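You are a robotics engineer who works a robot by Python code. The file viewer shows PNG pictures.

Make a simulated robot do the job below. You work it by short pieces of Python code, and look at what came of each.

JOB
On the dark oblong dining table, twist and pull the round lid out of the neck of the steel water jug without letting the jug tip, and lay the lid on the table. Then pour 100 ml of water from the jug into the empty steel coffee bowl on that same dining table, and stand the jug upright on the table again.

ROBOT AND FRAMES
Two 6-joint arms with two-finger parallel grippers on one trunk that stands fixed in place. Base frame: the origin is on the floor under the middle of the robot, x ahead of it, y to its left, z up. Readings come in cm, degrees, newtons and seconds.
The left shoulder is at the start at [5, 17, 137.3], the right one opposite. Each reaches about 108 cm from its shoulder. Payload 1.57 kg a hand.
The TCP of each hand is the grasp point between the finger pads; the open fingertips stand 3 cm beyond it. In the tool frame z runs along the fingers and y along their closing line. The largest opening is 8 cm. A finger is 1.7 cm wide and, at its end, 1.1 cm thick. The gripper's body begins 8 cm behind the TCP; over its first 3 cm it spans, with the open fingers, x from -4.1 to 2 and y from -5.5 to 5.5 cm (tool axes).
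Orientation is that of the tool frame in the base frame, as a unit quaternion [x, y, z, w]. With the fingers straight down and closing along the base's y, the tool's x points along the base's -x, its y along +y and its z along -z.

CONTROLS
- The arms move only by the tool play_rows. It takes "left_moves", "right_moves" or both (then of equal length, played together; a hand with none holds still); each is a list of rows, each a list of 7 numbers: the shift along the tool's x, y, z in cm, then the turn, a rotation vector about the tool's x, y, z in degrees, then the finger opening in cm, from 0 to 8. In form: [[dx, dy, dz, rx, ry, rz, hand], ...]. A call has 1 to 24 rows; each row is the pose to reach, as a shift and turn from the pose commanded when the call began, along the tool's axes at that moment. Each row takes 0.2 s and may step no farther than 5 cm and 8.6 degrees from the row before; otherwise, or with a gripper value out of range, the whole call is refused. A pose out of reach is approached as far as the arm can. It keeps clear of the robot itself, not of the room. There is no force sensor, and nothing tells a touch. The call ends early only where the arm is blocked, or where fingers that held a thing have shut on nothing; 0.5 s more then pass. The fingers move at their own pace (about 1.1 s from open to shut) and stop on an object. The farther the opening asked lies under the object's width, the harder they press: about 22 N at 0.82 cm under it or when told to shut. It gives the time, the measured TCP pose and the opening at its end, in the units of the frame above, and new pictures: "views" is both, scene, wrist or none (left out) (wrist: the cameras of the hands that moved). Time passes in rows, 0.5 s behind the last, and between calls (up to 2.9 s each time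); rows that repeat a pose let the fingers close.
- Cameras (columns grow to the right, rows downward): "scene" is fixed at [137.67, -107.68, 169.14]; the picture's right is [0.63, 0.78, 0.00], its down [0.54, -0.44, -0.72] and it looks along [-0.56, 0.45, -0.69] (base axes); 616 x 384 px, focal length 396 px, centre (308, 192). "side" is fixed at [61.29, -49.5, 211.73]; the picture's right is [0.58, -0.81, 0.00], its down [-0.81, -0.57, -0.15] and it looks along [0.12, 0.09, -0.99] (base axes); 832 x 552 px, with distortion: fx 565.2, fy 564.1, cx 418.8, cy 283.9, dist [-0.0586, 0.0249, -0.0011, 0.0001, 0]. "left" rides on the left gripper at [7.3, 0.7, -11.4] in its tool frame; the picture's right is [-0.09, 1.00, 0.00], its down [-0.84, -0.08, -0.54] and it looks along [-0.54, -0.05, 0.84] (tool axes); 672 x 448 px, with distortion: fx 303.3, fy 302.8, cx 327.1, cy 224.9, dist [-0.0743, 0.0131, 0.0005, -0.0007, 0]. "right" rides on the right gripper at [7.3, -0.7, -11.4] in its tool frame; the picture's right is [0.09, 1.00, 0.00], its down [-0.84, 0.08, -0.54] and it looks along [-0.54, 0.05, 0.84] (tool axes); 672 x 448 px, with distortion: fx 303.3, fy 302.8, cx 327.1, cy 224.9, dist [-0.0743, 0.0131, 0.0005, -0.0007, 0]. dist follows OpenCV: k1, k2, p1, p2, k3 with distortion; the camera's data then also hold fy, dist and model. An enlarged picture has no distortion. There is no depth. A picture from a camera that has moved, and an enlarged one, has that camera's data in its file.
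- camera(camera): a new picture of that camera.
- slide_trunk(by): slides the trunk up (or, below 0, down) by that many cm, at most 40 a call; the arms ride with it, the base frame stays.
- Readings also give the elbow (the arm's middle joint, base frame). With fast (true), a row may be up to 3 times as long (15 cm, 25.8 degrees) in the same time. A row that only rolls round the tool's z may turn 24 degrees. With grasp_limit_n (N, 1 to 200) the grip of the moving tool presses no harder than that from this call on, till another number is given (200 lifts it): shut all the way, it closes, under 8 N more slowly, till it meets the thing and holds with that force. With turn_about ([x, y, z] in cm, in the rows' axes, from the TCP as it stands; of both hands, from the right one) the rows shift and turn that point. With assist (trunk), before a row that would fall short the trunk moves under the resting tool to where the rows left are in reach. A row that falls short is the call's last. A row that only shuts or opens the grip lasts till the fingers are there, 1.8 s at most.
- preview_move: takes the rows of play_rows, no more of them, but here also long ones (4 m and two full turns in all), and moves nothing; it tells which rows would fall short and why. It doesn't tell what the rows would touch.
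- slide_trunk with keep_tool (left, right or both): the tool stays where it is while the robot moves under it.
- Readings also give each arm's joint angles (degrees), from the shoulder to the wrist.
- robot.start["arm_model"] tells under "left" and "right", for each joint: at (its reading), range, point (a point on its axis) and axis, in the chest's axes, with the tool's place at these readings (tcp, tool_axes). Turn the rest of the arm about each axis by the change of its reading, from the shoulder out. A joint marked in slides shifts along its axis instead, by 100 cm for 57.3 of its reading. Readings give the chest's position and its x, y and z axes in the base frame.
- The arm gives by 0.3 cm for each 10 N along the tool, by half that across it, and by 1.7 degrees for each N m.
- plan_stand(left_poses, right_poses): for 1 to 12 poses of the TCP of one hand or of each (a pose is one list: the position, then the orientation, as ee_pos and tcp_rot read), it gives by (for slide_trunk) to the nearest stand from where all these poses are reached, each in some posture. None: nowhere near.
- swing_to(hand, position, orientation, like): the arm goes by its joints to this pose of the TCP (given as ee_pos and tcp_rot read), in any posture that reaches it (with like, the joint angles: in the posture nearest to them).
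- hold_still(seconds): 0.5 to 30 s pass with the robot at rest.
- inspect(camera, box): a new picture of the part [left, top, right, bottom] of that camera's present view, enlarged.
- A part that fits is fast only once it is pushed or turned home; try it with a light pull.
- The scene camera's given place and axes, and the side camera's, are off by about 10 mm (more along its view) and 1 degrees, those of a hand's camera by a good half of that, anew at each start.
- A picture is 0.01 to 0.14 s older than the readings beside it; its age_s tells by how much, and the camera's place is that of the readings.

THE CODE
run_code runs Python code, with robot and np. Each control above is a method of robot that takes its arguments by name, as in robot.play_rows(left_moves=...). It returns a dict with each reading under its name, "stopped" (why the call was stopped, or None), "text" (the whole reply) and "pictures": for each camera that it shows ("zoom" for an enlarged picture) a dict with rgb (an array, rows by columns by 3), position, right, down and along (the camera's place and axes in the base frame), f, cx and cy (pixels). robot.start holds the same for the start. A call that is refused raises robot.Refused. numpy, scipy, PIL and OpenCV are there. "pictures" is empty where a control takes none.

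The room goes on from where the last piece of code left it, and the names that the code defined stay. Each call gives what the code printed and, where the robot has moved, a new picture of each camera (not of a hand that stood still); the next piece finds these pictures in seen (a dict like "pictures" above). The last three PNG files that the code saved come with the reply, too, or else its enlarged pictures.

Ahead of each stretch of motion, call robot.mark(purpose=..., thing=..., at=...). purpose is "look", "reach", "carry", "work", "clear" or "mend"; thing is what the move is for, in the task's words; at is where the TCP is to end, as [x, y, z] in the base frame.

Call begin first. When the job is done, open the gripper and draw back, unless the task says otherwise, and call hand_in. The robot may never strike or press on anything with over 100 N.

Request:
begin()

```text
The code runs in /workdir/runs/start0.
time_s: 0.0
left_ee_pos: [79.32, 17.0, 115.22]
left_tcp_rot: [0.0, 1.0, 0.0, 0.001]
left_gripper_width: 8.01
left_joint angles: [0.0, 0.0, 8.9, 10.7, 0.0, -90.0, 0.0]
left_elbow: [69.28, 17.04, 137.34]
right_ee_pos: [35.29, -49.63, 115.3]
right_tcp_rot: [0.001, 1.0, 0.0, 0.0]
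right_gripper_width: 7.98
right_joint angles: [47.1, 0.0, 1.3, 1.3, 0.0, -90.0, -47.1]
right_elbow: [28.64, -42.33, 137.49]
trunk travel left (down, up): [-87.8, 9.2]
chest position: [0.16, -0.02, 137.22]
chest axes: [[1.0, 0.0, -0.0004], [0.0, 1.0, 0.0004], [0.0004, -0.0004, 1.0]]
at 0 s; pictures: scene, right, left, side
```

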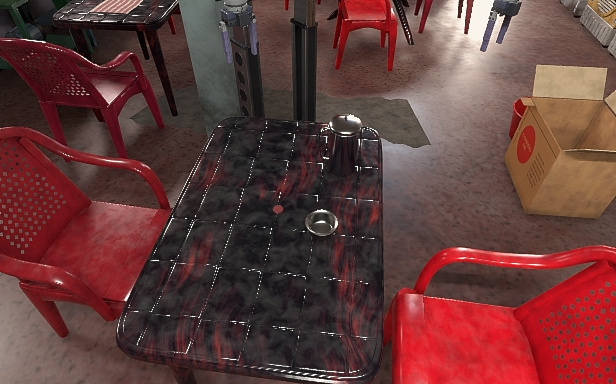

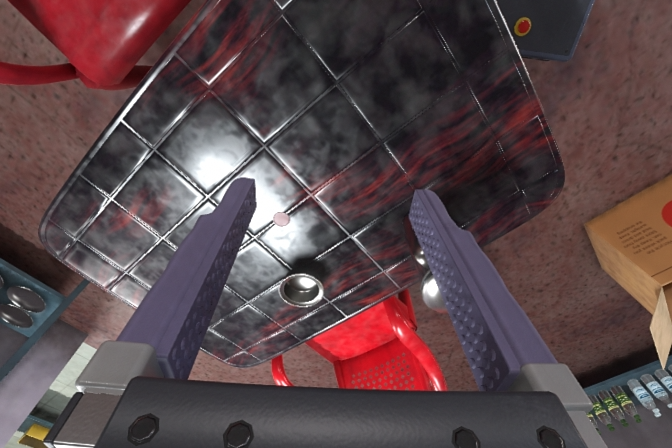

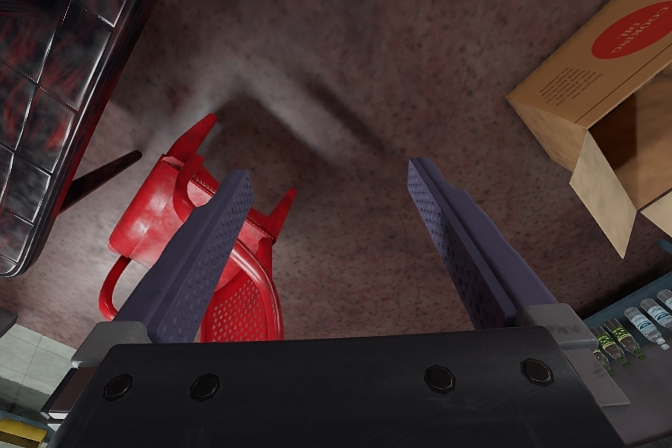

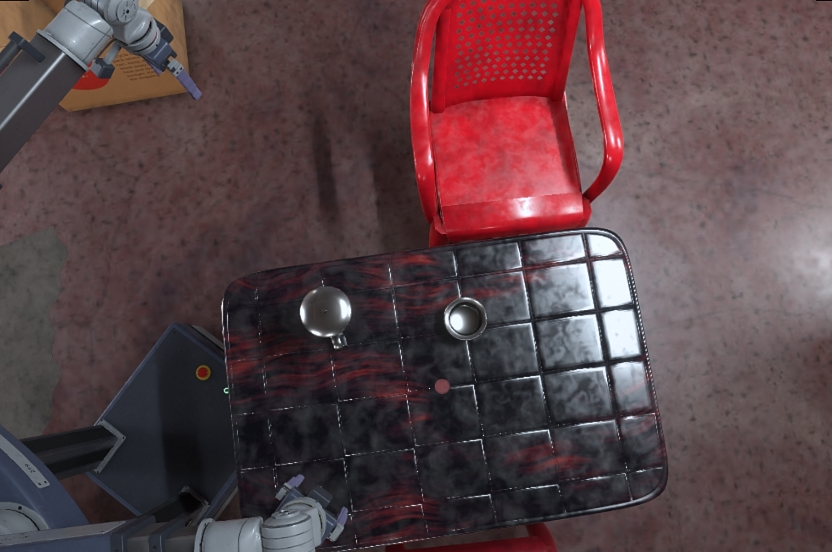

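```python
import json
print(robot.start.keys())
print(robot.start['text'])
print(robot.start['arm_model'])
from PIL import Image
def sv(r,name):
    p=r['pictures']
    k=list(p.keys())[0]
    Image.fromarray(p[k]['rgb']).save(name)
    return p[k]
z1=sv(robot.inspect(camera='scene',box=[300,100,390,190]),'z1.png')
z2=sv(robot.inspect(camera='side',box=[280,270,380,370]),'z2.png')
z3=sv(robot.inspect(camera='right',box=[380,220,480,320]),'z3.png')
for z in (z1,z2,z3): print({k:(v if k!='rgb' else v.shape) for k,v in z.items()})
```

```text
dict_keys(['stopped', 'text', 'time_s', 'left_ee_pos', 'left_tcp_rot', 'left_gripper_width', 'left_joint angles', 'left_elbow', 'right_ee_pos', 'right_tcp_rot', 'right_gripper_width', 'right_joint angles', 'right_elbow', 'trunk travel left (down, up)', 'chest position', 'chest axes', 'pictures', 'arm_model'])
time_s: 0.0
left_ee_pos: [79.32, 17.0, 115.22]
left_tcp_rot: [0.0, 1.0, 0.0, 0.001]
left_gripper_width: 8.01
left_joint angles: [0.0, 0.0, 8.9, 10.7, 0.0, -90.0, 0.0]
left_elbow: [69.28, 17.04, 137.34]
right_ee_pos: [35.29, -49.63, 115.3]
right_tcp_rot: [0.001, 1.0, 0.0, 0.0]
right_gripper_width: 7.98
right_joint angles: [47.1, 0.0, 1.3, 1.3, 0.0, -90.0, -47.1]
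right_elbow: [28.64, -42.33, 137.49]
trunk travel left (down, up): [-87.8, 9.2]
chest position: [0.16, -0.02, 137.22]
chest axes: [[1.0, 0.0, -0.0004], [0.0, 1.0, 0.0004], [0.0004, -0.0004, 1.0]]
{'left': {'at': [0.0, 0.0, 8.88, 10.75, 0.0, -90.01, 0.0], 'range': [[-107.0, 107.0], [0.0, 0.0], [0.0, 14.0], [0.0, 14.0], [-164.0, 164.0], [-115.0, 115.0], [-172.0, 172.0]], 'point': [[4.95, 17.06, -10.94], [4.95, 17.06, 0.06], [48.45, 17.06, 0.08], [69.21, 17.06, 0.09], [69.21, 17.06, 0.09], [79.21, 17.06, 0.09], [79.21, 17.06, -6.41]], 'axis': [[-0.0004, 0.0004, 1.0], [0.0, 0.0, 0.0], [1.0, 0.0, 0.0004], [1.0, 0.0, 0.0004], [-1.0, 0.0, -0.0004], [0.0, -1.0, 0.0004], [-0.0003, 0.0004, 1.0]], 'slides': [False, False, True, True, False, False, False], 'tcp': [79.21, 17.05, -21.91], 'tool_axes': [[-1.0, 0.0, -0.0003], [0.0, 1.0, -0.0004], [0.0003, -0.0004, -1.0]]}, 'right': {'at': [47.09, 0.0, 1.29, 1.29, 0.0, -90.0, -47.09], 'range': [[-107.0, 107.0], [0.0, 0.0], [0.0, 14.0], [0.0, 14.0], [-164.0, 164.0], [-115.0, 115.0], [-172.0, 172.0]], 'point': [[4.95, -16.94, -10.92], [4.95, -16.94, 0.08], [25.54, -39.09, 0.09], [28.43, -42.2, 0.1], [28.43, -42.2, 0.1], [35.24, -49.52, 0.1], [35.24, -49.53, -6.4]], 'axis': [[0.0004, -0.0004, -1.0], [0.0, 0.0, 0.0], [0.6809, -0.7324, 0.0006], [0.6809, -0.7324, 0.0006], [0.6809, -0.7324, 0.0006], [-0.7324, -0.6809, 0.0001], [0.0003, -0.0005, -1.0]], 'slides': [False, False, True, True, False, False, False], 'tcp': [35.25, -49.53, -21.9], 'tool_axes': [[-1.0, 0.0, -0.0003], [0.0, 1.0, -0.0005], [0.0003, -0.0005, -1.0]]}}
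{'position': array([ 137.67, -107.68,  169.14]), 'right': array([0.6308, 0.776 , 0.    ]), 'down': array([ 0.5387, -0.4379, -0.7197]), 'along': array([-0.5585,  0.454 , -0.6943]), 'f': 1689.8, 'cx': 150.1, 'cy': 392.5, 'age_s': 0.02, 'rgb': (384, 616, 3)}
{'position': array([ 61.29, -49.5 , 211.73]), 'right': array([ 0.5799, -0.8147,  0.    ]), 'down': array([-0.8058, -0.5736, -0.1472]), 'along': array([ 0.1199,  0.0854, -0.9891]), 'f': 3089.0, 'cx': 903.1, 'cy': 76.1, 'age_s': 0.029, 'rgb': (550, 832, 3)}
{'position': array([ 28.17, -50.34, 126.62]), 'right': array([-9.300e-02,  9.957e-01, -6.000e-04]), 'down': array([0.8366, 0.0785, 0.5421]), 'along': array([ 0.5398,  0.0499, -0.8403]), 'f': 1322.1, 'cx': -122.1, 'cy': 22.0, 'age_s': 0.026, 'rgb': (448, 672, 3)}
at 0 s; pictures: z1.png, z2.png, z3.png
```

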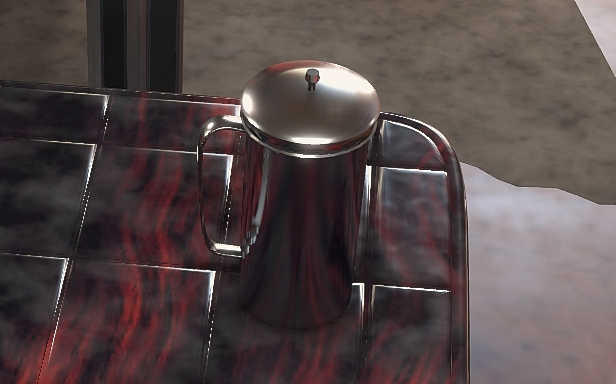

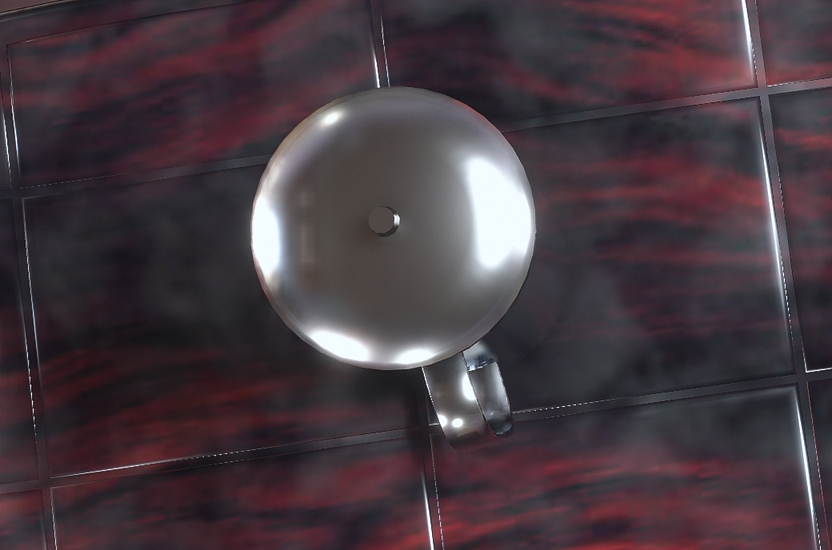

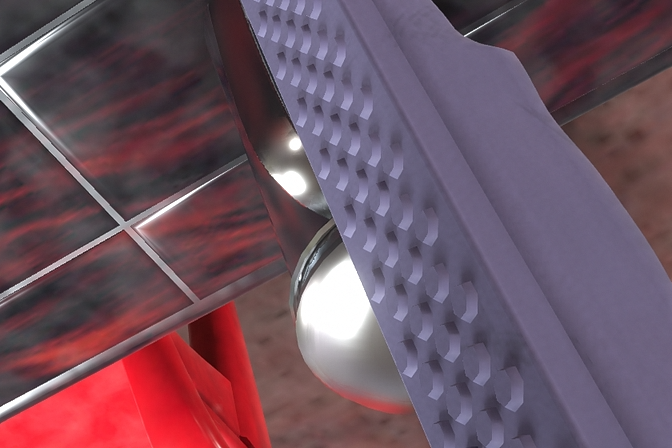

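```python
z4=sv(robot.inspect(camera='scene',box=[315,105,370,145]),'z4.png')
z5=sv(robot.inspect(camera='scene',box=[295,200,350,245]),'z5.png')
z6=sv(robot.inspect(camera='side',box=[430,285,500,355]),'z6.png')
for z in (z4,z5,z6): print({k:(v if k!='rgb' else v.shape) for k,v in z.items()})
```

```text
{'position': array([ 137.67, -107.68,  169.14]), 'right': array([0.6308, 0.776 , 0.    ]), 'down': array([ 0.5387, -0.4379, -0.7197]), 'along': array([-0.5585,  0.454 , -0.6943]), 'f': 3801.9, 'cx': -23.2, 'cy': 835.2, 'age_s': 0.02, 'rgb': (384, 616, 3)}
{'position': array([ 137.67, -107.68,  169.14]), 'right': array([0.6308, 0.776 , 0.    ]), 'down': array([ 0.5387, -0.4379, -0.7197]), 'along': array([-0.5585,  0.454 , -0.6943]), 'f': 3379.5, 'cx': 184.3, 'cy': -68.3, 'age_s': 0.02, 'rgb': (384, 616, 3)}
{'position': array([ 61.29, -49.5 , 211.73]), 'right': array([ 0.5799, -0.8147,  0.    ]), 'down': array([-0.8058, -0.5736, -0.1472]), 'along': array([ 0.1199,  0.0854, -0.9891]), 'f': 4422.5, 'cx': 53.5, 'cy': -8.7, 'age_s': 0.029, 'rgb': (550, 832, 3)}
at 0 s; pictures: z4.png, z5.png, z6.png
```

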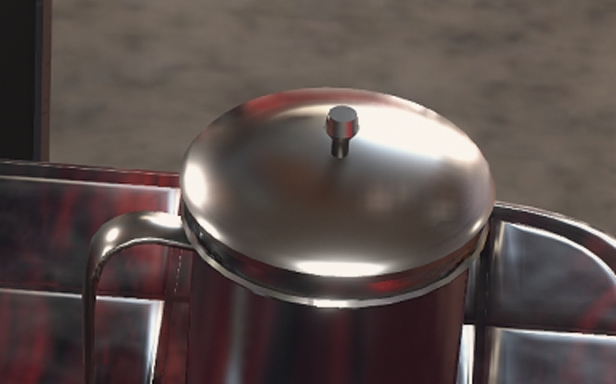

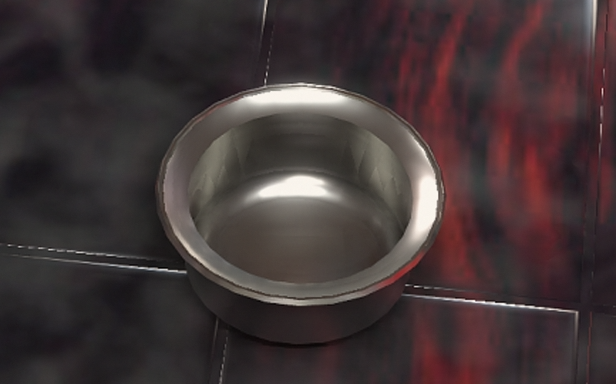

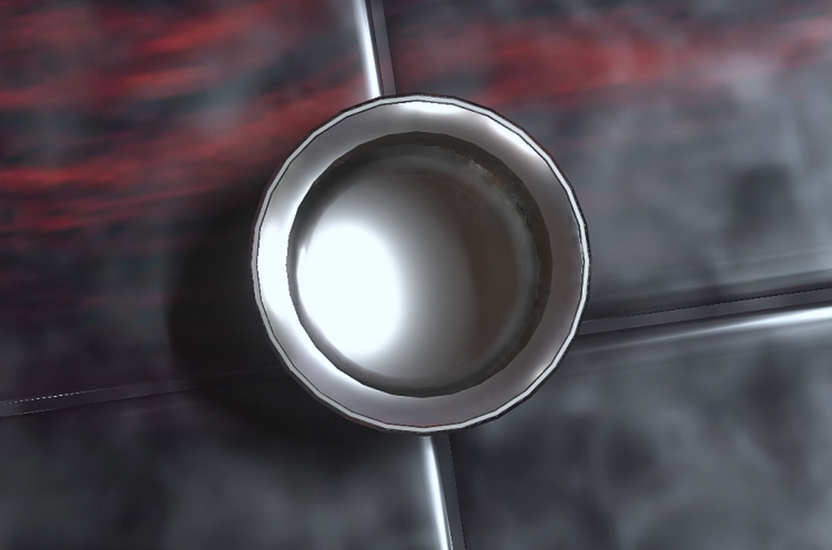

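```python
import cv2
from scipy.spatial.transform import Rotation as Rot
np.set_printoptions(precision=2,suppress=True,linewidth=160)
def ray(c,u,v):
    if 'dist' in c and c['dist'] is not None:
        K=np.array([[c['f'],0,c['cx']],[0,c.get('fy',c['f']),c['cy']],[0,0,1]])
        x,y=cv2.undistortPoints(np.array([[[u,v]]],float),K,np.array(c['dist'],float))[0,0]
    else:
        x=(u-c['cx'])/c['f'];y=(v-c['cy'])/c['f']
    d=np.array(c['along'])+x*np.array(c['right'])+y*np.array(c['down'])
    return np.array(c['position'],float),d/np.linalg.norm(d)
def tri(*obs):
    A=np.zeros((3,3));b=np.zeros(3);rs=[ray(*o) for o in obs]
    for o,d in rs:
        M=np.eye(3)-np.outer(d,d);A+=M;b+=M@o
    p=np.linalg.solve(A,b)
    return p,[round(float(np.linalg.norm(np.cross(p-o,d))),2) for o,d in rs]
def onz(c,u,v,z):
    o,d=ray(c,u,v);return o+d*(z-o[2])/d[2]
def proj(c,P):
    P=np.atleast_2d(P)-np.array(c['position'])
    X=np.stack([P@c['right'],P@c['down'],P@c['along']],1)
    if 'dist' in c and c['dist'] is not None:
        K=np.array([[c['f'],0,c['cx']],[0,c.get('fy',c['f']),c['cy']],[0,0,1]])
        return cv2.projectPoints(X,np.zeros(3),np.zeros(3),K,np.array(c['dist'],float))[0][:,0]
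    return np.stack([c['cx']+c['f']*X[:,0]/X[:,2],c['cy']+c['f']*X[:,1]/X[:,2]],1)
S0=robot.start['pictures']
for k in S0: print(k,{a:b for a,b in S0[k].items() if a!='rgb'})
print('knob top',tri((z4,342,113),(z2,382,220)))
print('bowl rim c',tri((z5,301,191),(z6,420,263)))
print('red dot',tri((S0['scene'],278.5,209.5),(S0['side'],442,386.5),(S0['right'],281,218.5)))
print('red dot',tri((S0['scene'],278.5,209.5),(S0['side'],442,386.5)))
print('red dot',tri((S0['scene'],278.5,209.5),(S0['right'],281,218.5)))
print('red dot',tri((S0['side'],442,386.5),(S0['right'],281,218.5)))
z7=sv(robot.inspect(camera='right',box=[250,200,370,320]),'z7.png')
z8=sv(robot.inspect(camera='scene',box=[190,0,290,80]),'z8.png')
z9=sv(robot.inspect(camera='side',box=[250,460,370,550]),'z9.png')
```

```text
scene {'position': array([ 137.67, -107.68,  169.14]), 'right': array([0.63, 0.78, 0.  ]), 'down': array([ 0.54, -0.44, -0.72]), 'along': array([-0.56,  0.45, -0.69]), 'f': 396.0, 'cx': 308.0, 'cy': 192.0, 'age_s': 0.02}
right {'position': array([ 28.17, -50.34, 126.62]), 'right': array([-0.09,  1.  , -0.  ]), 'down': array([0.84, 0.08, 0.54]), 'along': array([ 0.54,  0.05, -0.84]), 'f': 303.3, 'cx': 327.1, 'cy': 224.9, 'fy': 302.8, 'dist': array([-0.07,  0.01,  0.  , -0.  ,  0.  ]), 'model': 'radial', 'age_s': 0.026}
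left {'position': array([ 71.93,  17.7 , 126.67]), 'right': array([ 0.09,  1.  , -0.  ]), 'down': array([ 0.84, -0.08,  0.54]), 'along': array([ 0.54, -0.05, -0.84]), 'f': 303.3, 'cx': 327.1, 'cy': 224.9, 'fy': 302.8, 'dist': array([-0.07,  0.01,  0.  , -0.  ,  0.  ]), 'model': 'radial', 'age_s': 0.045}
side {'position': array([ 61.29, -49.5 , 211.73]), 'right': array([ 0.58, -0.81,  0.  ]), 'down': array([-0.81, -0.57, -0.15]), 'along': array([ 0.12,  0.09, -0.99]), 'f': 565.2, 'cx': 418.8, 'cy': 283.9, 'fy': 564.1, 'dist': array([-0.06,  0.02, -0.  ,  0.  ,  0.  ]), 'model': 'radial', 'age_s': 0.029}
knob top (array([ 59.2 , -27.07,  96.04]), [0.45, 0.45])
bowl rim c (array([ 76.98, -52.23,  76.89]), [0.49, 0.49])
red dot (array([ 61.06, -57.11,  73.43]), [0.85, 0.48, 0.61])
red dot (array([ 60.56, -57.13,  72.5 ]), [0.5, 0.5])
red dot (array([ 61.26, -57.39,  73.52]), [0.68, 0.68])
red dot (array([ 60.86, -56.62,  74.7 ]), [0.01, 0.01])
at 0 s; pictures: z7.png, z8.png, z9.png
```

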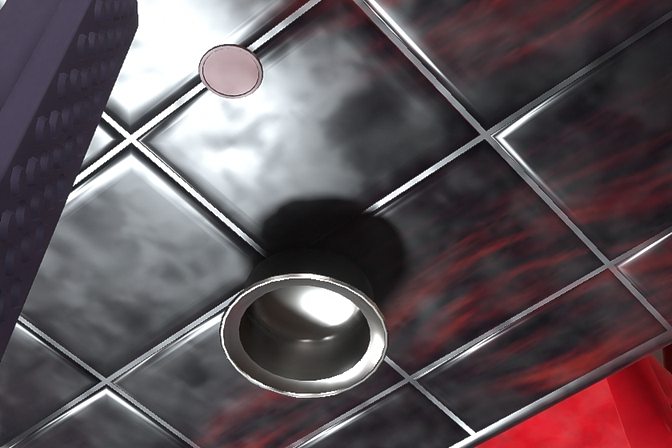

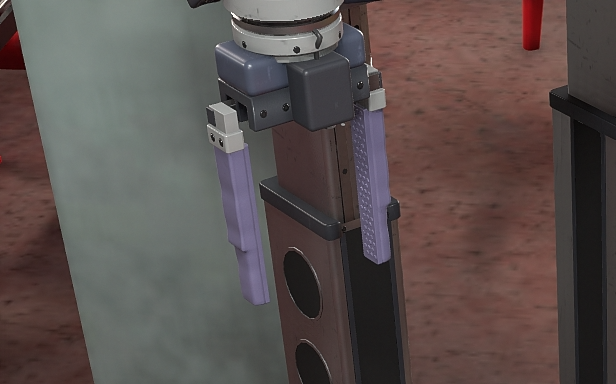

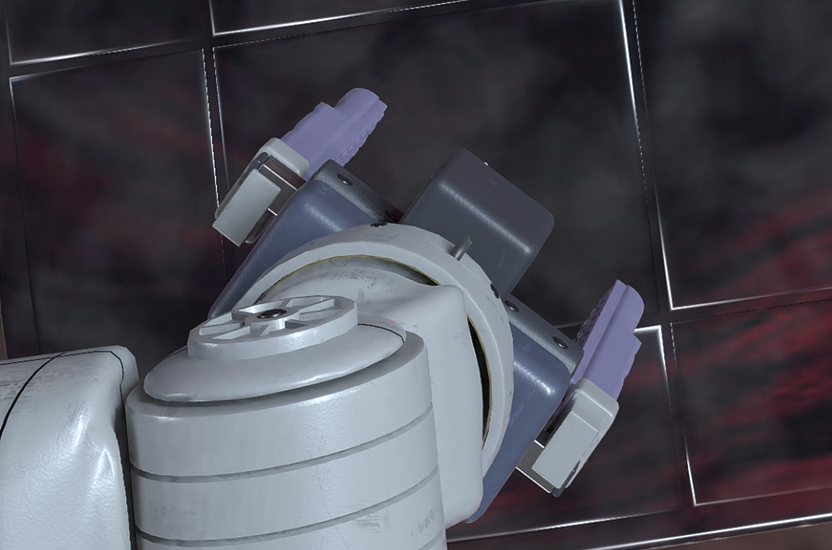

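```python
for dz in (1,3,6,10,20,-3,-8):
    r=robot.preview_move(left_moves=[[0,0,dz,0,0,0,8]])
    print(dz,r['text'])
r=robot.preview_move(left_moves=[[0,0,3,0,0,0,8]],right_moves=[[0,0,3,0,0,0,8]]);print(r)
r=robot.preview_move(left_moves=[[0,0,10,0,0,0,8]],right_moves=[[0,0,10,0,0,0,8]]);print(r['text'])
r=robot.preview_move(left_moves=[[0,0,30,0,0,0,8]],right_moves=[[0,0,30,0,0,0,8]]);print(r['text'])
r=robot.preview_move(left_moves=[[0,0,-3,0,0,0,8]],right_moves=[[0,0,3,0,0,0,8]]);print(r['text'])
print([m for m in dir(robot) if not m.startswith('_')])
```

```text
1 left hand would fall short: row 1 (row 1: the arm can't take that pose from this posture; short by 1.0 cm and 0.0 degrees; no clear posture reaches the last pose from here; with assist the robot looks for a place from which the rows are in reach)
3 left hand would fall short: row 1 (row 1: the arm can't take that pose from this posture; short by 3.0 cm and 0.0 degrees; no clear posture reaches the last pose from here; with assist the robot looks for a place from which the rows are in reach)
6 left hand would fall short: row 1 (row 1: the arm can't take that pose from this posture; short by 6.0 cm and 0.0 degrees; no clear posture reaches the last pose from here; with assist the robot looks for a place from which the rows are in reach)
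10 left hand would fall short: row 1 (row 1: the arm can't take that pose from this posture; short by 10.0 cm and 0.0 degrees; the last pose is in reach with the trunk moved by -10.0 cm; with assist the robot looks for a place from which the rows are in reach)
20 left hand would fall short: row 1 (row 1: the arm can't take that pose from this posture; short by 20.0 cm and 0.0 degrees; the last pose is in reach with the trunk moved by -20.0 cm; with assist the robot looks for a place from which the rows are in reach)
-3 left hand would fall short: row 1 (row 1: the arm can't take that pose from this posture; short by 3.0 cm and 0.0 degrees; no clear posture reaches the last pose from here; it does with the tool turned by [-30.0, 0.0, 0.0] degrees about the base axes; with assist the robot looks for a place from which the rows are in reach)
-8 left hand would fall short: row 1 (row 1: the arm can't take that pose from this posture; short by 8.0 cm and 0.0 degrees; no clear posture reaches the last pose from here; with assist the robot looks for a place from which the rows are in reach)
{'stopped': None, 'text': "left hand would fall short: row 1 (row 1: the arm can't take that pose from this posture; short by 3.0 cm and 0.0 degrees; no clear posture reaches the last pose from here; with assist the robot looks for a place from which the rows are in reach)\nright hand would fall short: row 1 (row 1: the arm can't take that pose from this posture; short by 3.0 cm and 0.0 degrees; no clear posture reaches the last pose from here; with assist the robot looks for a place from which the rows are in reach)", 'left hand would fall short': "row 1 (row 1: the arm can't take that pose from this posture; short by 3.0 cm and 0.0 degrees; no clear posture reaches the last pose from here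; with assist the robot looks for a place from which the rows are in reach)", 'right hand would fall short': "row 1 (row 1: the arm can't take that pose from this posture; short by 3.0 cm and 0.0 degrees; no clear posture reaches the last pose from here; with assist the robot looks for a place from which the rows are in reach)", 'pictures': {}}
left hand would fall short: row 1 (row 1: the arm can't take that pose from this posture; short by 10.0 cm and 0.0 degrees; the last pose is in reach with the trunk moved by -10.0 cm; with assist the robot looks for a place from which the rows are in reach)
right hand would fall short: row 1 (row 1: the arm can't take that pose from this posture; short by 10.0 cm and 0.0 degrees; the last pose is in reach with the trunk moved by -10.0 cm; with assist the robot looks for a place from which the rows are in reach)
left hand would fall short: row 1 (row 1: the arm can't take that pose from this posture; short by 30.0 cm and 0.0 degrees; the last pose is in reach with the trunk moved by -30.0 cm; with assist the robot looks for a place from which the rows are in reach)
right hand would fall short: row 1 (row 1: the arm can't take that pose from this posture; short by 30.0 cm and 0.0 degrees; the last pose is in reach with the trunk moved by -30.0 cm; with assist the robot looks for a place from which the rows are in reach)
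left hand would fall short: row 1 (row 1: the arm can't take that pose from this posture; short by 3.0 cm and 0.0 degrees; no clear posture reaches the last pose from here; it does with the tool turned by [-30.0, 0.0, 0.0] degrees about the base axes; with assist the robot looks for a place from which the rows are in reach)
right hand would fall short: row 1 (row 1: the arm can't take that pose from this posture; short by 3.0 cm and 0.0 degrees; no clear posture reaches the last pose from here; with assist the robot looks for a place from which the rows are in reach)
['Refused', 'start']
at 0 s; pictures: scene, side
```

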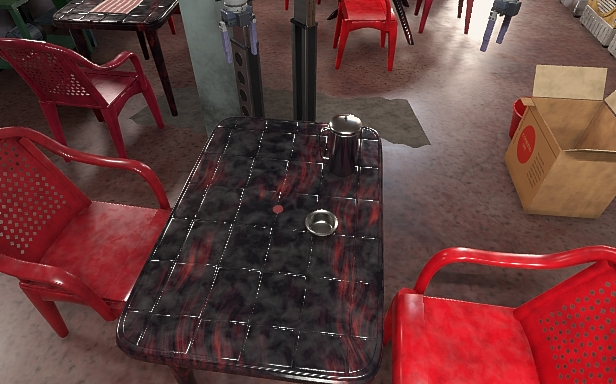

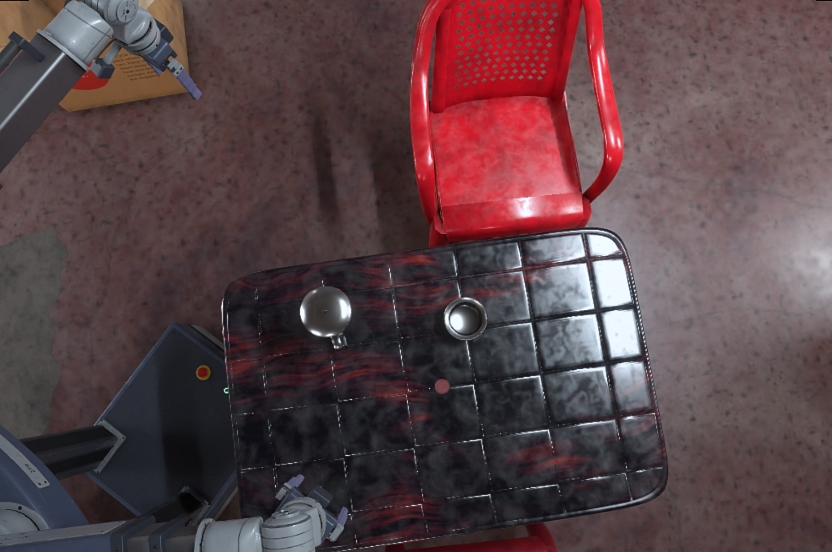

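```python
def zoom(cam,box,name,gamma=1.0,up=1):
    p=robot.inspect(camera=cam,box=box)['pictures']
    p=p[list(p.keys())[0]]
    im=(255*(p['rgb']/255.)**gamma).astype(np.uint8)
    if up!=1: im=cv2.resize(im,None,fx=up,fy=up,interpolation=cv2.INTER_CUBIC)
    Image.fromarray(im).save(name)
    return p
za=zoom('scene',[310,120,360,165],'za.png',0.6,2)
zb=zoom('scene',[315,145,370,185],'zb.png',0.55,2)
zc=zoom('side',[315,320,360,355],'zc.png',0.6,1)
for z in (za,zb,zc): print(z['f'],z['cx'],z['cy'])
```

```text
3379.5 77.6 614.4
3801.9 -23.2 451.2
8505.5 1642.1 -535.8
at 0 s; pictures: za.png, zb.png, zc.png
```

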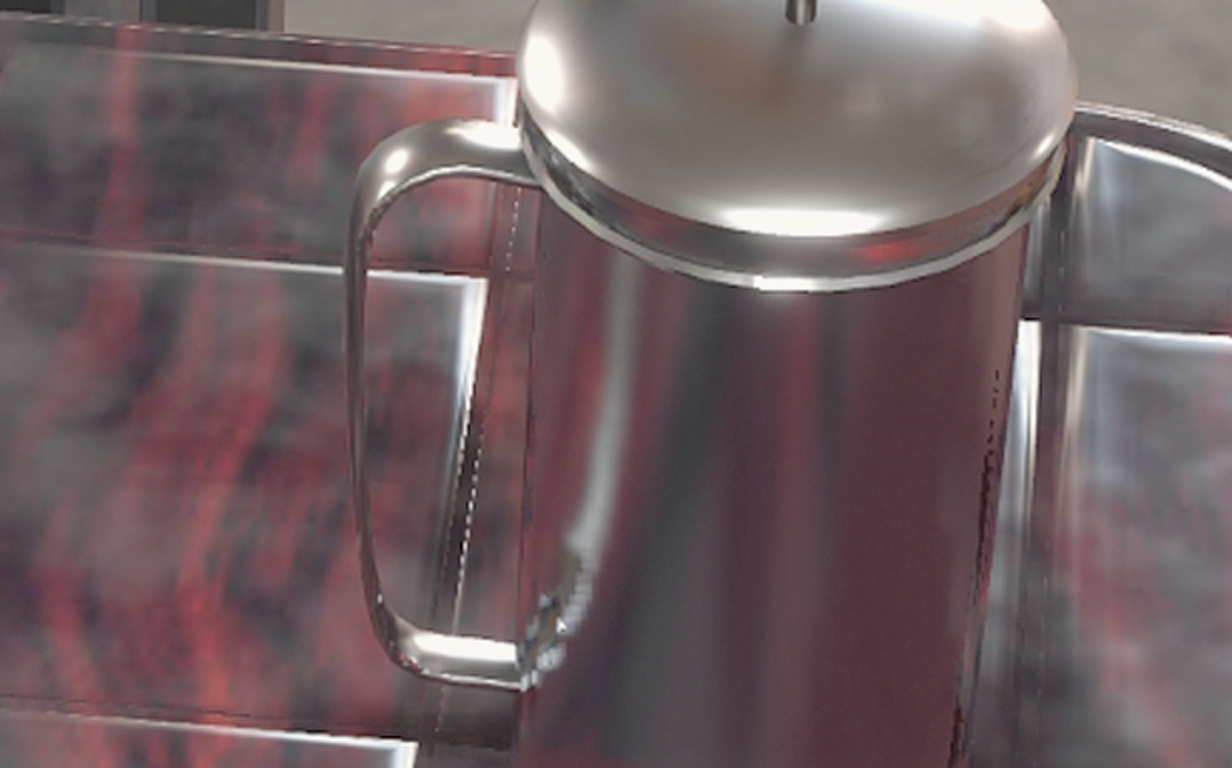

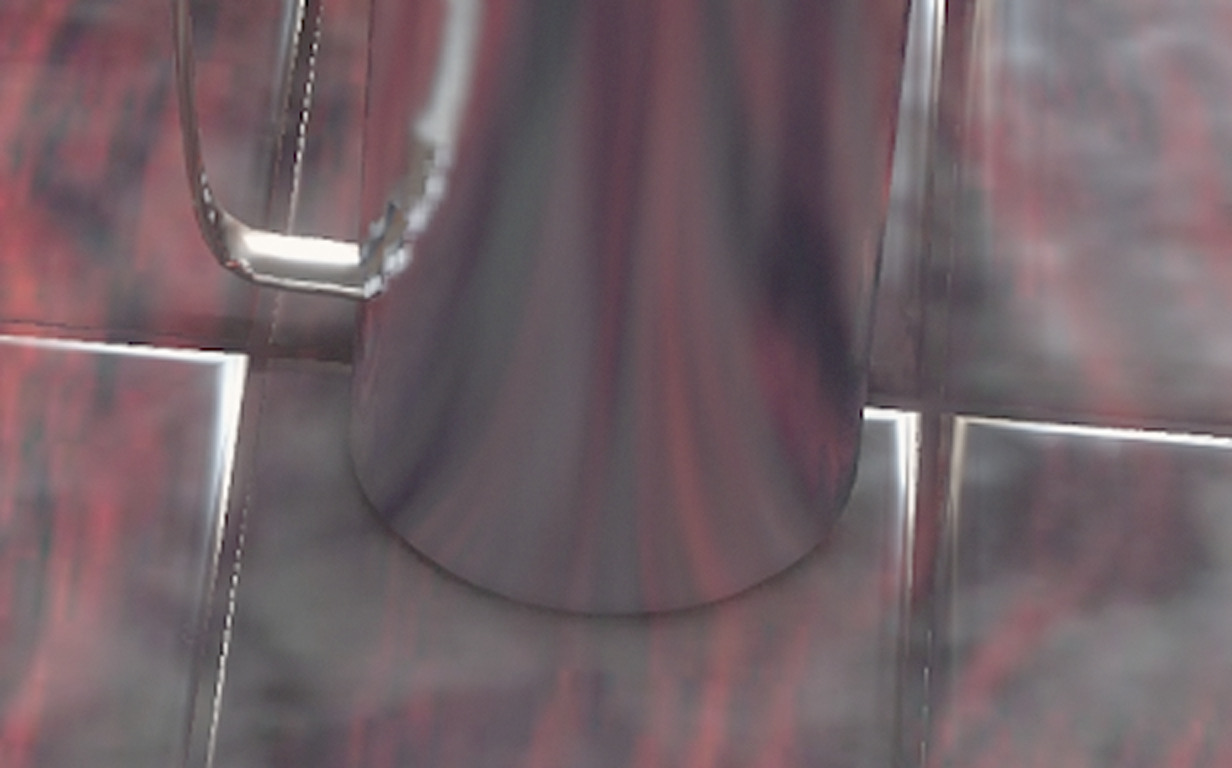

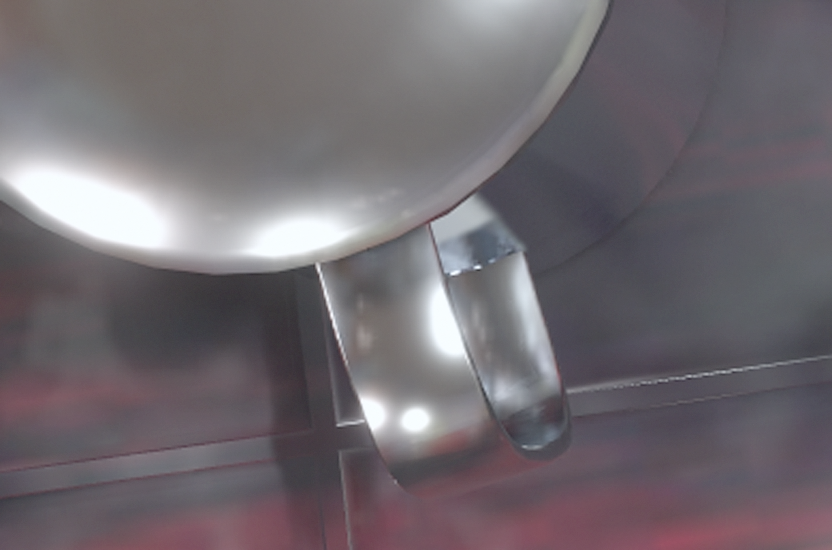

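```python
sd=S0['side']
for uv in [(222,300),(240,520),(235,280),(600,229),(667,480),(330,548)]:
    print(uv,onz(sd,*uv,73.3))
marks=[(442,386.5),(400,340),(407,394),(338,400),(477,383),(534,319),(552,428),(266,410),(413,449),(394,286)]
MP=[onz(sd,u,v,73.3) for u,v in marks]
def patch(cam,c,P,half=12,size=240,gamma=0.6):
    u,v=proj(c,P)[0]
    H,W=c['rgb'].shape[:2]
    if not(half<u<W-half and half<v<H-half): return None,np.zeros((size,size,3),np.uint8)
    p=robot.inspect(camera=cam,box=[int(u-half),int(v-half),int(u+half),int(v+half)])['pictures']
    p=dict(p[list(p.keys())[0]])
    h,w=p['rgb'].shape[:2]
    x0=(w-h)//2
    im=cv2.resize(p['rgb'][:,x0:x0+h],(size,size),interpolation=cv2.INTER_AREA)
    s=size/h
    p['f']*=s;p['cx']=(p['cx']-x0)*s;p['cy']*=s;p['rgb']=im
    return p,(255*(im/255.)**gamma).astype(np.uint8)
PT={}
for part,idx in enumerate([range(0,5),range(5,10)]):
    rows=[]
    for cam,hf in (('side',14),('scene',12),('right',18)):
        r=[]
        for i in idx:
            p,im=patch(cam,S0[cam],MP[i],hf);PT[cam,i]=p
            im=im.copy();im[:,0]=255;im[0]=255
            r.append(im)
        rows.append(np.hstack(r))
    Image.fromarray(np.vstack(rows)).save(f'm{part}.png')
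```

```text
(222, 300) [46.42 -0.1  73.3 ]
(240, 520) [  7.41 -35.92  73.3 ]
(235, 280) [52.28  0.36 73.3 ]
(600, 229) [116.07 -66.72  73.3 ]
(667, 480) [  73.74 -113.53   73.3 ]
(330, 548) [ 14.83 -56.99  73.3 ]
at 0 s; pictures: m0.png, m1.png
```

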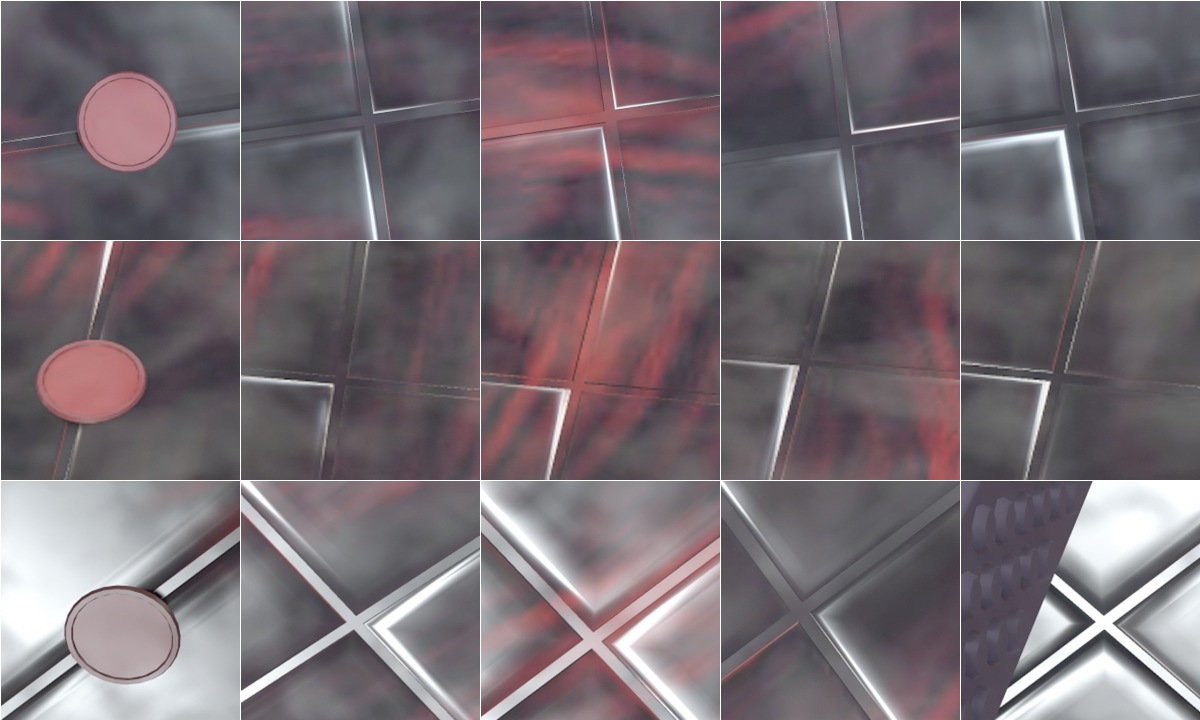

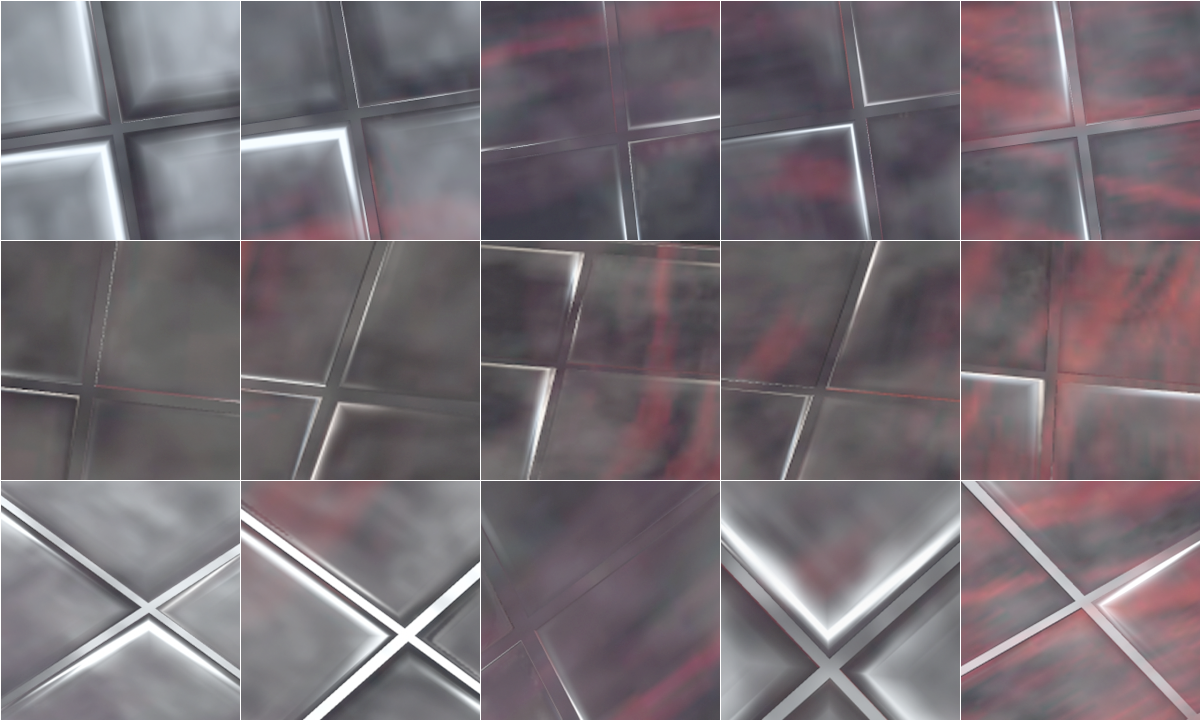

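```python
ob0={'side':[(127,122),(367,121),(610,118),(847,141),(1070,121),(116,130),(353,117),(622,137),(859,114),(1081,131)],
'scene':[(91,379),(340,380),(577,386),(805,363),(1057,378),(87,392),(331,393),(562,366),(819,391),(1050,378)],
'right':[(123,637),(356,622),(594,641),(804,611),(1103,623),(149,607),(406,636),(526,632),(829,671),(1084,602)]}
OBS=[]
for cam in ob0:
    for i,(u,v) in enumerate(ob0[cam]):
        OBS.append((cam,PT[cam,i],u%240,v%240,f'm{i}'))
def pose(r,h):
    return np.array(r[h+'_ee_pos'],float),Rot.from_quat(r[h+'_tcp_rot']).as_matrix()
rows=[]
FT={}
for cam in ('side','scene'):
    r=[]
    for h in ('left','right'):
        p,R=pose(robot.start,h)
        for s in (-1,1):
            P=p+R@[0,s*4.55,3]
            q,im=patch(cam,S0[cam],P,12 if cam=='side' else 9,300,0.8);FT[cam,h,s]=q
            im=im.copy()
            pts=proj(q,np.array([p+R@[a,s*b,3] for a,b in((-.85,4),(.85,4),(.85,5.1),(-.85,5.1))]))
            cv2.polylines(im,[pts.round().astype(np.int32)],True,(0,255,0),1)
            r.append(im)
    rows.append(np.hstack(r))
r=[]
for h in ('left','right'):
    p,R=pose(robot.start,h)
    for s in (-1,1):
        P=p+R@[0,s*4.55,3]
        q,im=patch(h,S0[h],P,35,300,0.8);FT[h,h,s]=q
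        im=im.copy()
        pts=proj(q,np.array([p+R@[a,s*b,3] for a,b in((-.85,4),(.85,4),(.85,5.1),(-.85,5.1))]))
        cv2.polylines(im,[pts.round().astype(np.int32)],True,(0,255,0),1)
        r.append(im)
rows.append(np.hstack(r))
Image.fromarray(np.vstack(rows)).save('ft.png')
```

```text
at 0 s; pictures: ft.png
```

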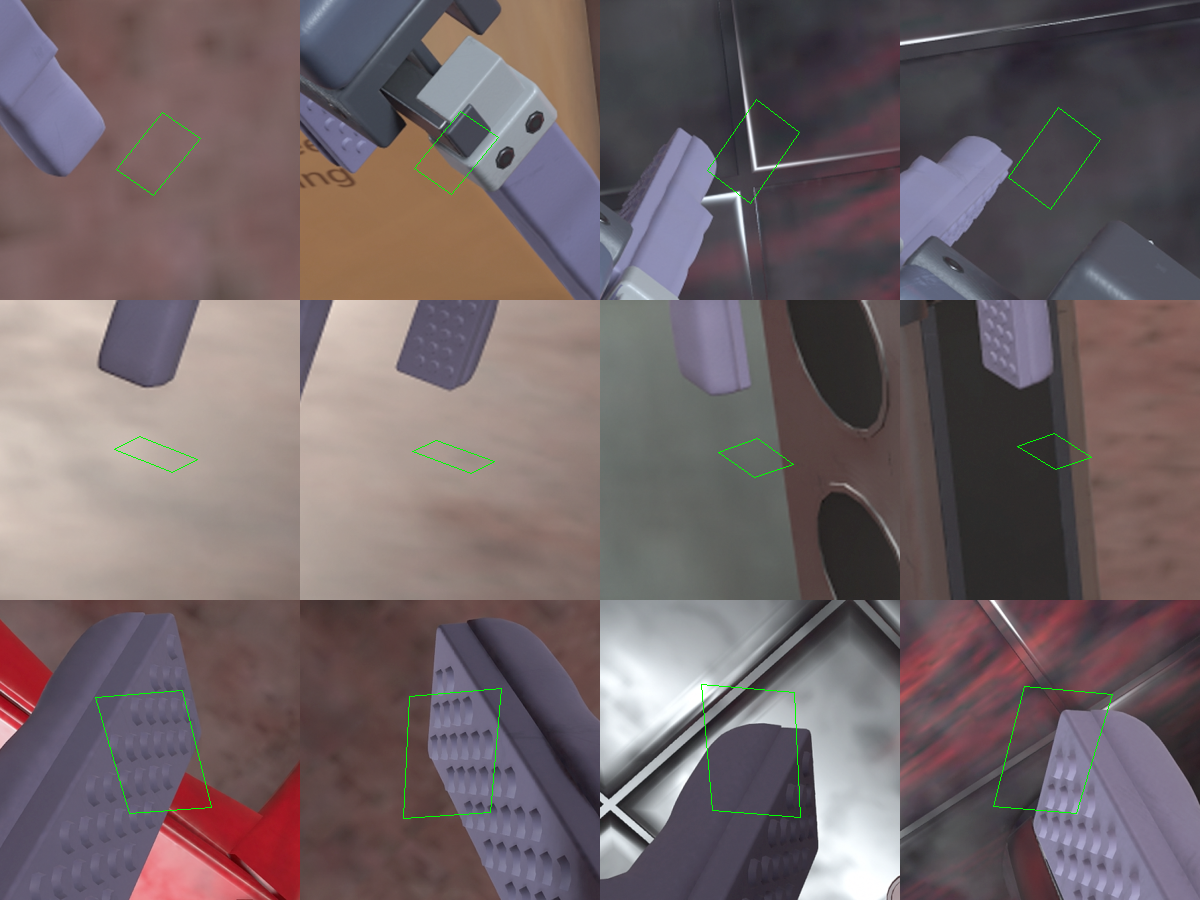

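```python
from scipy.optimize import least_squares
def TP(h,x,y,z=3,r=robot.start):
    p,R=pose(r,h);return p+R@[x,y,z]
w=0.83
KN=[('scene',FT['scene','left',1],397,371,TP('left',w,4)),('scene',FT['scene','left',1],451,390,TP('left',-w,4)),
('scene',FT['scene','right',1],983,363,TP('right',w,4)),('scene',FT['scene','right',1],1019,389,TP('right',-w,4)),
('scene',FT['scene','right',-1],751,386,TP('right',-w,-4)),
('side',FT['side','right',-1],681,128,TP('right',-w,-4)),('side',FT['side','right',1],1012,160,TP('right',-w,4)),
('side',FT['side','left',1],356,173,TP('left',w,4)),('side',FT['side','left',-1],88,153,TP('left',0,-5,2.9)),
('left',FT['left','left',-1],174,615,TP('left',w,-4)),('left',FT['left','left',-1],200,733,TP('left',-w,-4)),
('left',FT['left','left',1],437,626,TP('left',w,4)),('left',FT['left','left',1],428,750,TP('left',-w,4)),
('right',FT['right','right',-1],810,730,TP('right',w,-4)),('right',FT['right','right',-1],818,848,TP('right',-w,-4)),
('right',FT['right','right',1],1061,711,TP('right',w,4)),('right',FT['right','right',1],1033,827,TP('right',-w,4))]
KN=[(c,p,u%300,v%300,P) for c,p,u,v,P in KN]
CAMS=['scene','side','left','right']
CORR={c:np.zeros(6) for c in CAMS}
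def fix(cam,c,corr=None):
    k=(CORR if corr is None else corr)[cam]
    A=np.stack([c['right'],c['down'],c['along']],1)
    B=A@Rot.from_rotvec(np.radians(k[3:])).as_matrix()
    d=dict(c);d['position']=np.array(c['position'])+A@k[:3];d['right'],d['down'],d['along']=B.T
    return d
OBS+= [('scene',z4,342,113,'knob'),('side',z2,382,220,'knob')]
def BA():
    global CORR,PTS,ZT
    names=sorted(set(o[4] for o in OBS))
    P0=[tri(*[(fix(o[0],o[1]),o[2],o[3]) for o in OBS if o[4]==n])[0] for n in names]
    def res(x):
        corr={c:x[6*i:6*i+6] for i,c in enumerate(CAMS)}
        P=dict(zip(names,x[25:].reshape(-1,3)));r=[]
        for cam,c,u,v,n in OBS+KN:
            X=P[n] if isinstance(n,str) else n
            cc=fix(cam,c,corr);d=(X-cc['position'])@cc['along']
            sg=0.05 if isinstance(n,str) else (0.1 if cam in('scene','side') else 0.04)
            r+=list((proj(cc,X)[0]-[u,v])*d/c['f']/sg)
        for c in CAMS:
            s=np.array([.7,.7,1.2,.7,.7,.7])*(1 if c in('scene','side') else .55)
            r+=list(corr[c]/s)
        for n in names:
            if n[0]=='m' and n!='m0': r.append((P[n][2]-x[24])/0.03)
        return np.array(r)
    s=least_squares(res,np.concatenate([CORR[c] for c in CAMS]+[[73.3],np.ravel(P0)]))
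    x=s.x;CORR={c:x[6*i:6*i+6] for i,c in enumerate(CAMS)};PTS=dict(zip(names,x[25:].reshape(-1,3)));ZT=x[24]
    sd_=np.sqrt(np.diag(np.linalg.inv(s.jac.T@s.jac)))
    print('rms',np.sqrt(np.mean(s.fun**2)),'max',np.abs(s.fun).max(),'groove z',ZT,sd_[24]);print(CORR);print(PTS)
BA()
```

```text
rms 0.6772245469922114 max 2.774690608045506 groove z 71.80558844007737 0.11770081007244446
{'scene': array([ 0.18, -0.38,  0.29, -0.96,  0.3 ,  0.  ]), 'side': array([ 0.52, -0.04,  0.92,  0.06,  0.56, -0.09]), 'left': array([-0.1 ,  0.7 ,  0.8 , -0.29,  0.08, -0.53]), 'right': array([-0.06, -0.4 ,  0.42, -0.02, -1.07,  1.02])}
{'knob': array([ 60.69, -27.88,  94.83]), 'm0': array([ 62.23, -58.05,  72.1 ]), 'm1': array([ 65.64, -43.09,  71.81]), 'm2': array([ 56.16, -52.09,  71.81]), 'm3': array([ 44.5 , -39.73,  71.8 ]), 'm4': array([ 67.47, -64.09,  71.81]), 'm5': array([ 88.33, -67.07,  71.8 ]), 'm6': array([ 69.3 , -85.06,  71.81]), 'm7': array([ 32.9 , -27.41,  71.81]), 'm8': array([ 46.68, -61.09,  71.82]), 'm9': array([ 75.21, -34.1 ,  71.79])}
at 0 s; pictures: none, as the robot has not moved
```

```python
J=PTS['knob'][:2].copy()
Z4,Z2,ZA,ZB,ZC=fix('scene',z4),fix('side',z2),fix('scene',za),fix('scene',zb),fix('side',zc)
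def onplane(c,u,v,p0,n):
    o,d=ray(c,u,v);return o+d*((p0-o)@n)/(d@n)
J3=np.r_[J,72]
vd=J3-Z4['position'];vd[2]=0;vd/=np.linalg.norm(vd);vn=np.array([vd[1],-vd[0],0])
def sil(c,u,v):
    P=onplane(c,u,v,J3,vd)-J3;return np.array([P@vn,P[2]])
print('knob top',sil(Z4,342,113),'knob l/r',sil(Z4,325,128),sil(Z4,359,129),'top l/r',sil(Z4,328,113),sil(Z4,357,114),'stem foot',sil(Z4,340,152))
print('lid l/r',sil(Z4,181,186),sil(Z4,495,200))
print('body',sil(ZA,541/2,200/2),sil(ZA,1031/2,225/2),sil(ZB,350/2,430/2),sil(ZB,860/2,450/2))
for z in (90.5,91,91.5): print(z,'rim front',np.linalg.norm(onz(Z4,335,305,z)[:2]-J),'lid front',np.linalg.norm(onz(Z4,335,277,z+1)[:2]-J))
print('foot front',np.linalg.norm(onz(ZB,600/2,615/2,72)[:2]-J))
print('lid from side',[onz(Z2,u,v,91.5)[:2]-J for u,v in((250,229),(536,229),(393,87),(393,371))])
# handle direction
a=onz(ZC,317,264,89.5);b=onz(ZC,429,225,89.5);m=(a+b)/2-J3
print('strap w',np.linalg.norm(a-b),'az',np.degrees(np.arctan2(m[1],m[0])))
a=onz(ZC,372,440,89.2);b=onz(ZC,486,400,89.2);m=(a+b)/2-J3
print('strap w',np.linalg.norm(a-b),'az',np.degrees(np.arctan2(m[1],m[0])))
az=np.arctan2(m[1],m[0]);eh=np.array([np.cos(az),np.sin(az),0]);en=np.array([-eh[1],eh[0],0])
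print(eh,en)
for u,v in[(540,185),(470,171),(420,180),(380,208),(362,250),(358,320),(360,420),(364,520),(375,610),(400,662),(440,680),(525,686)]:
    P=onplane(ZA,u/2,v/2,J3+0.85*en,en)-J3;print(u,v,round(P@eh,2),round(P[2],2))
Z5,Z6,Z7=fix('scene',z5),fix('side',z6),fix('right',z7)
B,e=tri((Z5,301,191),(Z6,420,263),(Z7,303,333));print('bowl',B,e)
print('outer d',np.linalg.norm(onz(Z6,251,263,B[2])-onz(Z6,591,263,B[2])),'inner d',np.linalg.norm(onz(Z6,287,263,B[2]-.3)-onz(Z6,553,263,B[2]-.3)))
print('table corners',[onz(fix('side',sd),*uv,72)[:2] for uv in [(220,278),(243,560),(622,224),(670,495)]])
```

```text
knob top [-0.   22.82] knob l/r [-0.54 22.16] [ 0.62 22.22] top l/r [-0.48 22.78] [ 0.51 22.82] stem foot [ 0.04 21.22]
lid l/r [-5.39 19.34] [ 5.53 19.69]
body [-4.81 16.37] [ 4.93 16.62] [-4.82  0.18] [4.94 0.7 ]
90.5 rim front 5.097192230216129 lid front 4.863746053654616
91 rim front 5.764853195664368 lid front 5.541972550002701
91.5 rim front 6.432766079971393 lid front 6.220357946694274
foot front 4.488904656361274
lid from side [array([-3.27,  4.58]), array([ 3.15, -4.42]), array([4.38, 3.41]), array([-4.45, -3.21])]
strap w 1.671145790506061 az -126.2113975377397
strap w 1.7014411688598314 az -126.28589184257392
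[-0.59 -0.81  0.  ] [ 0.81 -0.59  0.  ]
540 185 4.98 17.95
470 171 6.38 18.34
420 180 7.35 18.16
380 208 8.12 17.51
362 250 8.45 16.5
358 320 8.49 14.78
360 420 8.39 12.26
364 520 8.24 9.66
375 610 7.95 7.26
400 662 7.39 5.83
440 680 6.53 5.31
525 686 4.73 5.07
bowl [ 78.48 -53.18  76.16] [0.14, 0.13, 0.19]
outer d 10.391286347423902 inner d 8.14772755863657
table corners [array([51.83,  2.38]), array([  1.94, -43.39]), array([122.22, -72.1 ]), array([  72.64, -117.83])]
at 0 s; pictures: none, as the robot has not moved
```

```python
zoom('side',[20,0,220,120],'za.png',0.8)
zoom('scene',[460,0,550,60],'zb.png',0.8)
def Rpt(psi,th,roll=0):
    p,t=np.radians([psi,th])
    z=np.array([np.cos(t)*np.cos(p),np.cos(t)*np.sin(p),-np.sin(t)])
    x=np.array([np.sin(t)*np.cos(p),np.sin(t)*np.sin(p),np.cos(t)])
    return np.stack([x,np.cross(z,x),z],1)@Rot.from_euler('z',roll,degrees=True).as_matrix()
def dirv(a): return np.array([np.cos(np.radians(a)),np.sin(np.radians(a))])
LW=22.0
# hand state: wrist x, y, psi, theta, opening
def st2pose(s,zw=0):
    R=Rpt(s[2],s[3]);return np.array([s[0],s[1],zw])+LW*R[:,2],R
def meas(r,h):
    p,R=pose(r,h);w=p-LW*R[:,2]
    y=R[:,1];psi=np.degrees(np.arctan2(y[0],-y[1]));d=np.r_[dirv(psi),0]
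    return np.array([w[0],w[1],psi,np.degrees(np.arctan2(-R[2,2],R[:,2]@d)),r[h+'_gripper_width'],w[2],np.degrees(np.arcsin(y[2]))])
ST={'left':np.array([79.3,17.0,-180,90,8.]),'right':np.array([35.29,-49.63,180,90,8.])}
print(meas(robot.start,'left'),meas(robot.start,'right'))
def mkrows(h,path):
    p0,R0=st2pose(ST[h]);rows=[];pp,Rp=p0,R0;mx=[0,0]
    for s in path:
        p,R=st2pose(s)
        mx=[max(mx[0],np.linalg.norm(p-pp)),max(mx[1],np.degrees(Rot.from_matrix(Rp.T@R).magnitude()))];pp,Rp=p,R
        rows.append([float(round(a,4)) for a in list(R0.T@(p-p0))+list(Rot.from_matrix(R0.T@R).as_rotvec(degrees=True))+[s[4]]])
    return rows,mx
def prof(n,a=0.3):
    t=np.linspace(0,1,1001);v=np.minimum(1,np.minimum(t,1-t)/a);v=np.sin(v*np.pi/2);s=np.cumsum(v);s/=s[-1]
    return np.interp(np.arange(1,n+1)/n,t,s)
def line(a,b,n,acc=0.3): return [np.array(a)+(np.array(b)-a)*s for s in prof(n,acc)]
def show(r):
    print('t',r['time_s'],'stopped',r['stopped'],'chest',r['chest position'])
    for h in ('left','right'):
        print(h,'meas',meas(r,h),'cmd',ST[h],'tcp',r[h+'_ee_pos'],'q',r[h+'_joint angles'])
def go(left=None,right=None,preview=False,**kw):
    global LAST
    a={}
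    for h,p in (('left',left),('right',right)):
        if p is not None:
            a[h+'_moves'],mx=mkrows(h,p)
            if preview: print(h,'max step',np.array(mx))
    if preview:
        print(robot.preview_move(**a)['text']);return
    r=robot.play_rows(**a,**kw)
    for h,p in (('left',left),('right',right)):
        if p is not None: ST[h]=np.array(p[-1],float)
    LAST=r;show(r)
    if r['stopped']: print(r['text'])
    return r
def at(xy,psi,th,op,L):   # state that puts the point L cm from the wrist over xy
    w=np.array(xy[:2])-dirv(psi)*L*np.cos(np.radians(th));return np.array([w[0],w[1],psi,th,op])
PSI_R=53.7
preR=at(J-dirv(PSI_R)*10.5,PSI_R,55,5.5,25)
preL=at(J-dirv(-120)*7.5,-120,20,4.0,24.2)
pL=line(ST['left'],preL,21,0.25);pR=line(ST['right'],preR,21,0.25)
for s,k in zip(pL,prof(21,0.25)): s[3]=90-70*k**1.5
SH={'left':np.array([5,17.]),'right':np.array([5,-17.])}
def chk(h,path):
    o=[]
    for s in path:
        d=s[:2]-SH[h];az=np.degrees(np.arctan2(d[1],d[0]))
        o.append((np.linalg.norm(d),np.degrees(np.arccos(np.cos(np.radians(s[3]))*np.cos(np.radians(s[2]-az))))))
    o=np.array(o);print(h,'reach',o[:,0].min().round(1),o[:,0].max().round(1),'bend',o[:,1].min().round(1),o[:,1].max().round(1))
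chk('left',pL);chk('right',pR);print(preL,preR)
go(pL,pR,preview=True)
```

```text
[ 79.28  17.   180.    90.11   8.01 137.22   0.  ] [ 35.29 -49.63 179.89  90.     7.98 137.3    0.  ]
left reach 73.0 74.3 bend 90.1 113.6
right reach 44.6 51.3 bend 90.2 107.1
[  75.81   -1.69 -120.     20.      4.  ] [ 45.99 -47.9   53.7   55.     5.5 ]
left max step [3.22 6.46]
right max step [2.15 7.63]
every row is in reach
at 0 s; pictures: scene, side, za.png, zb.png
```

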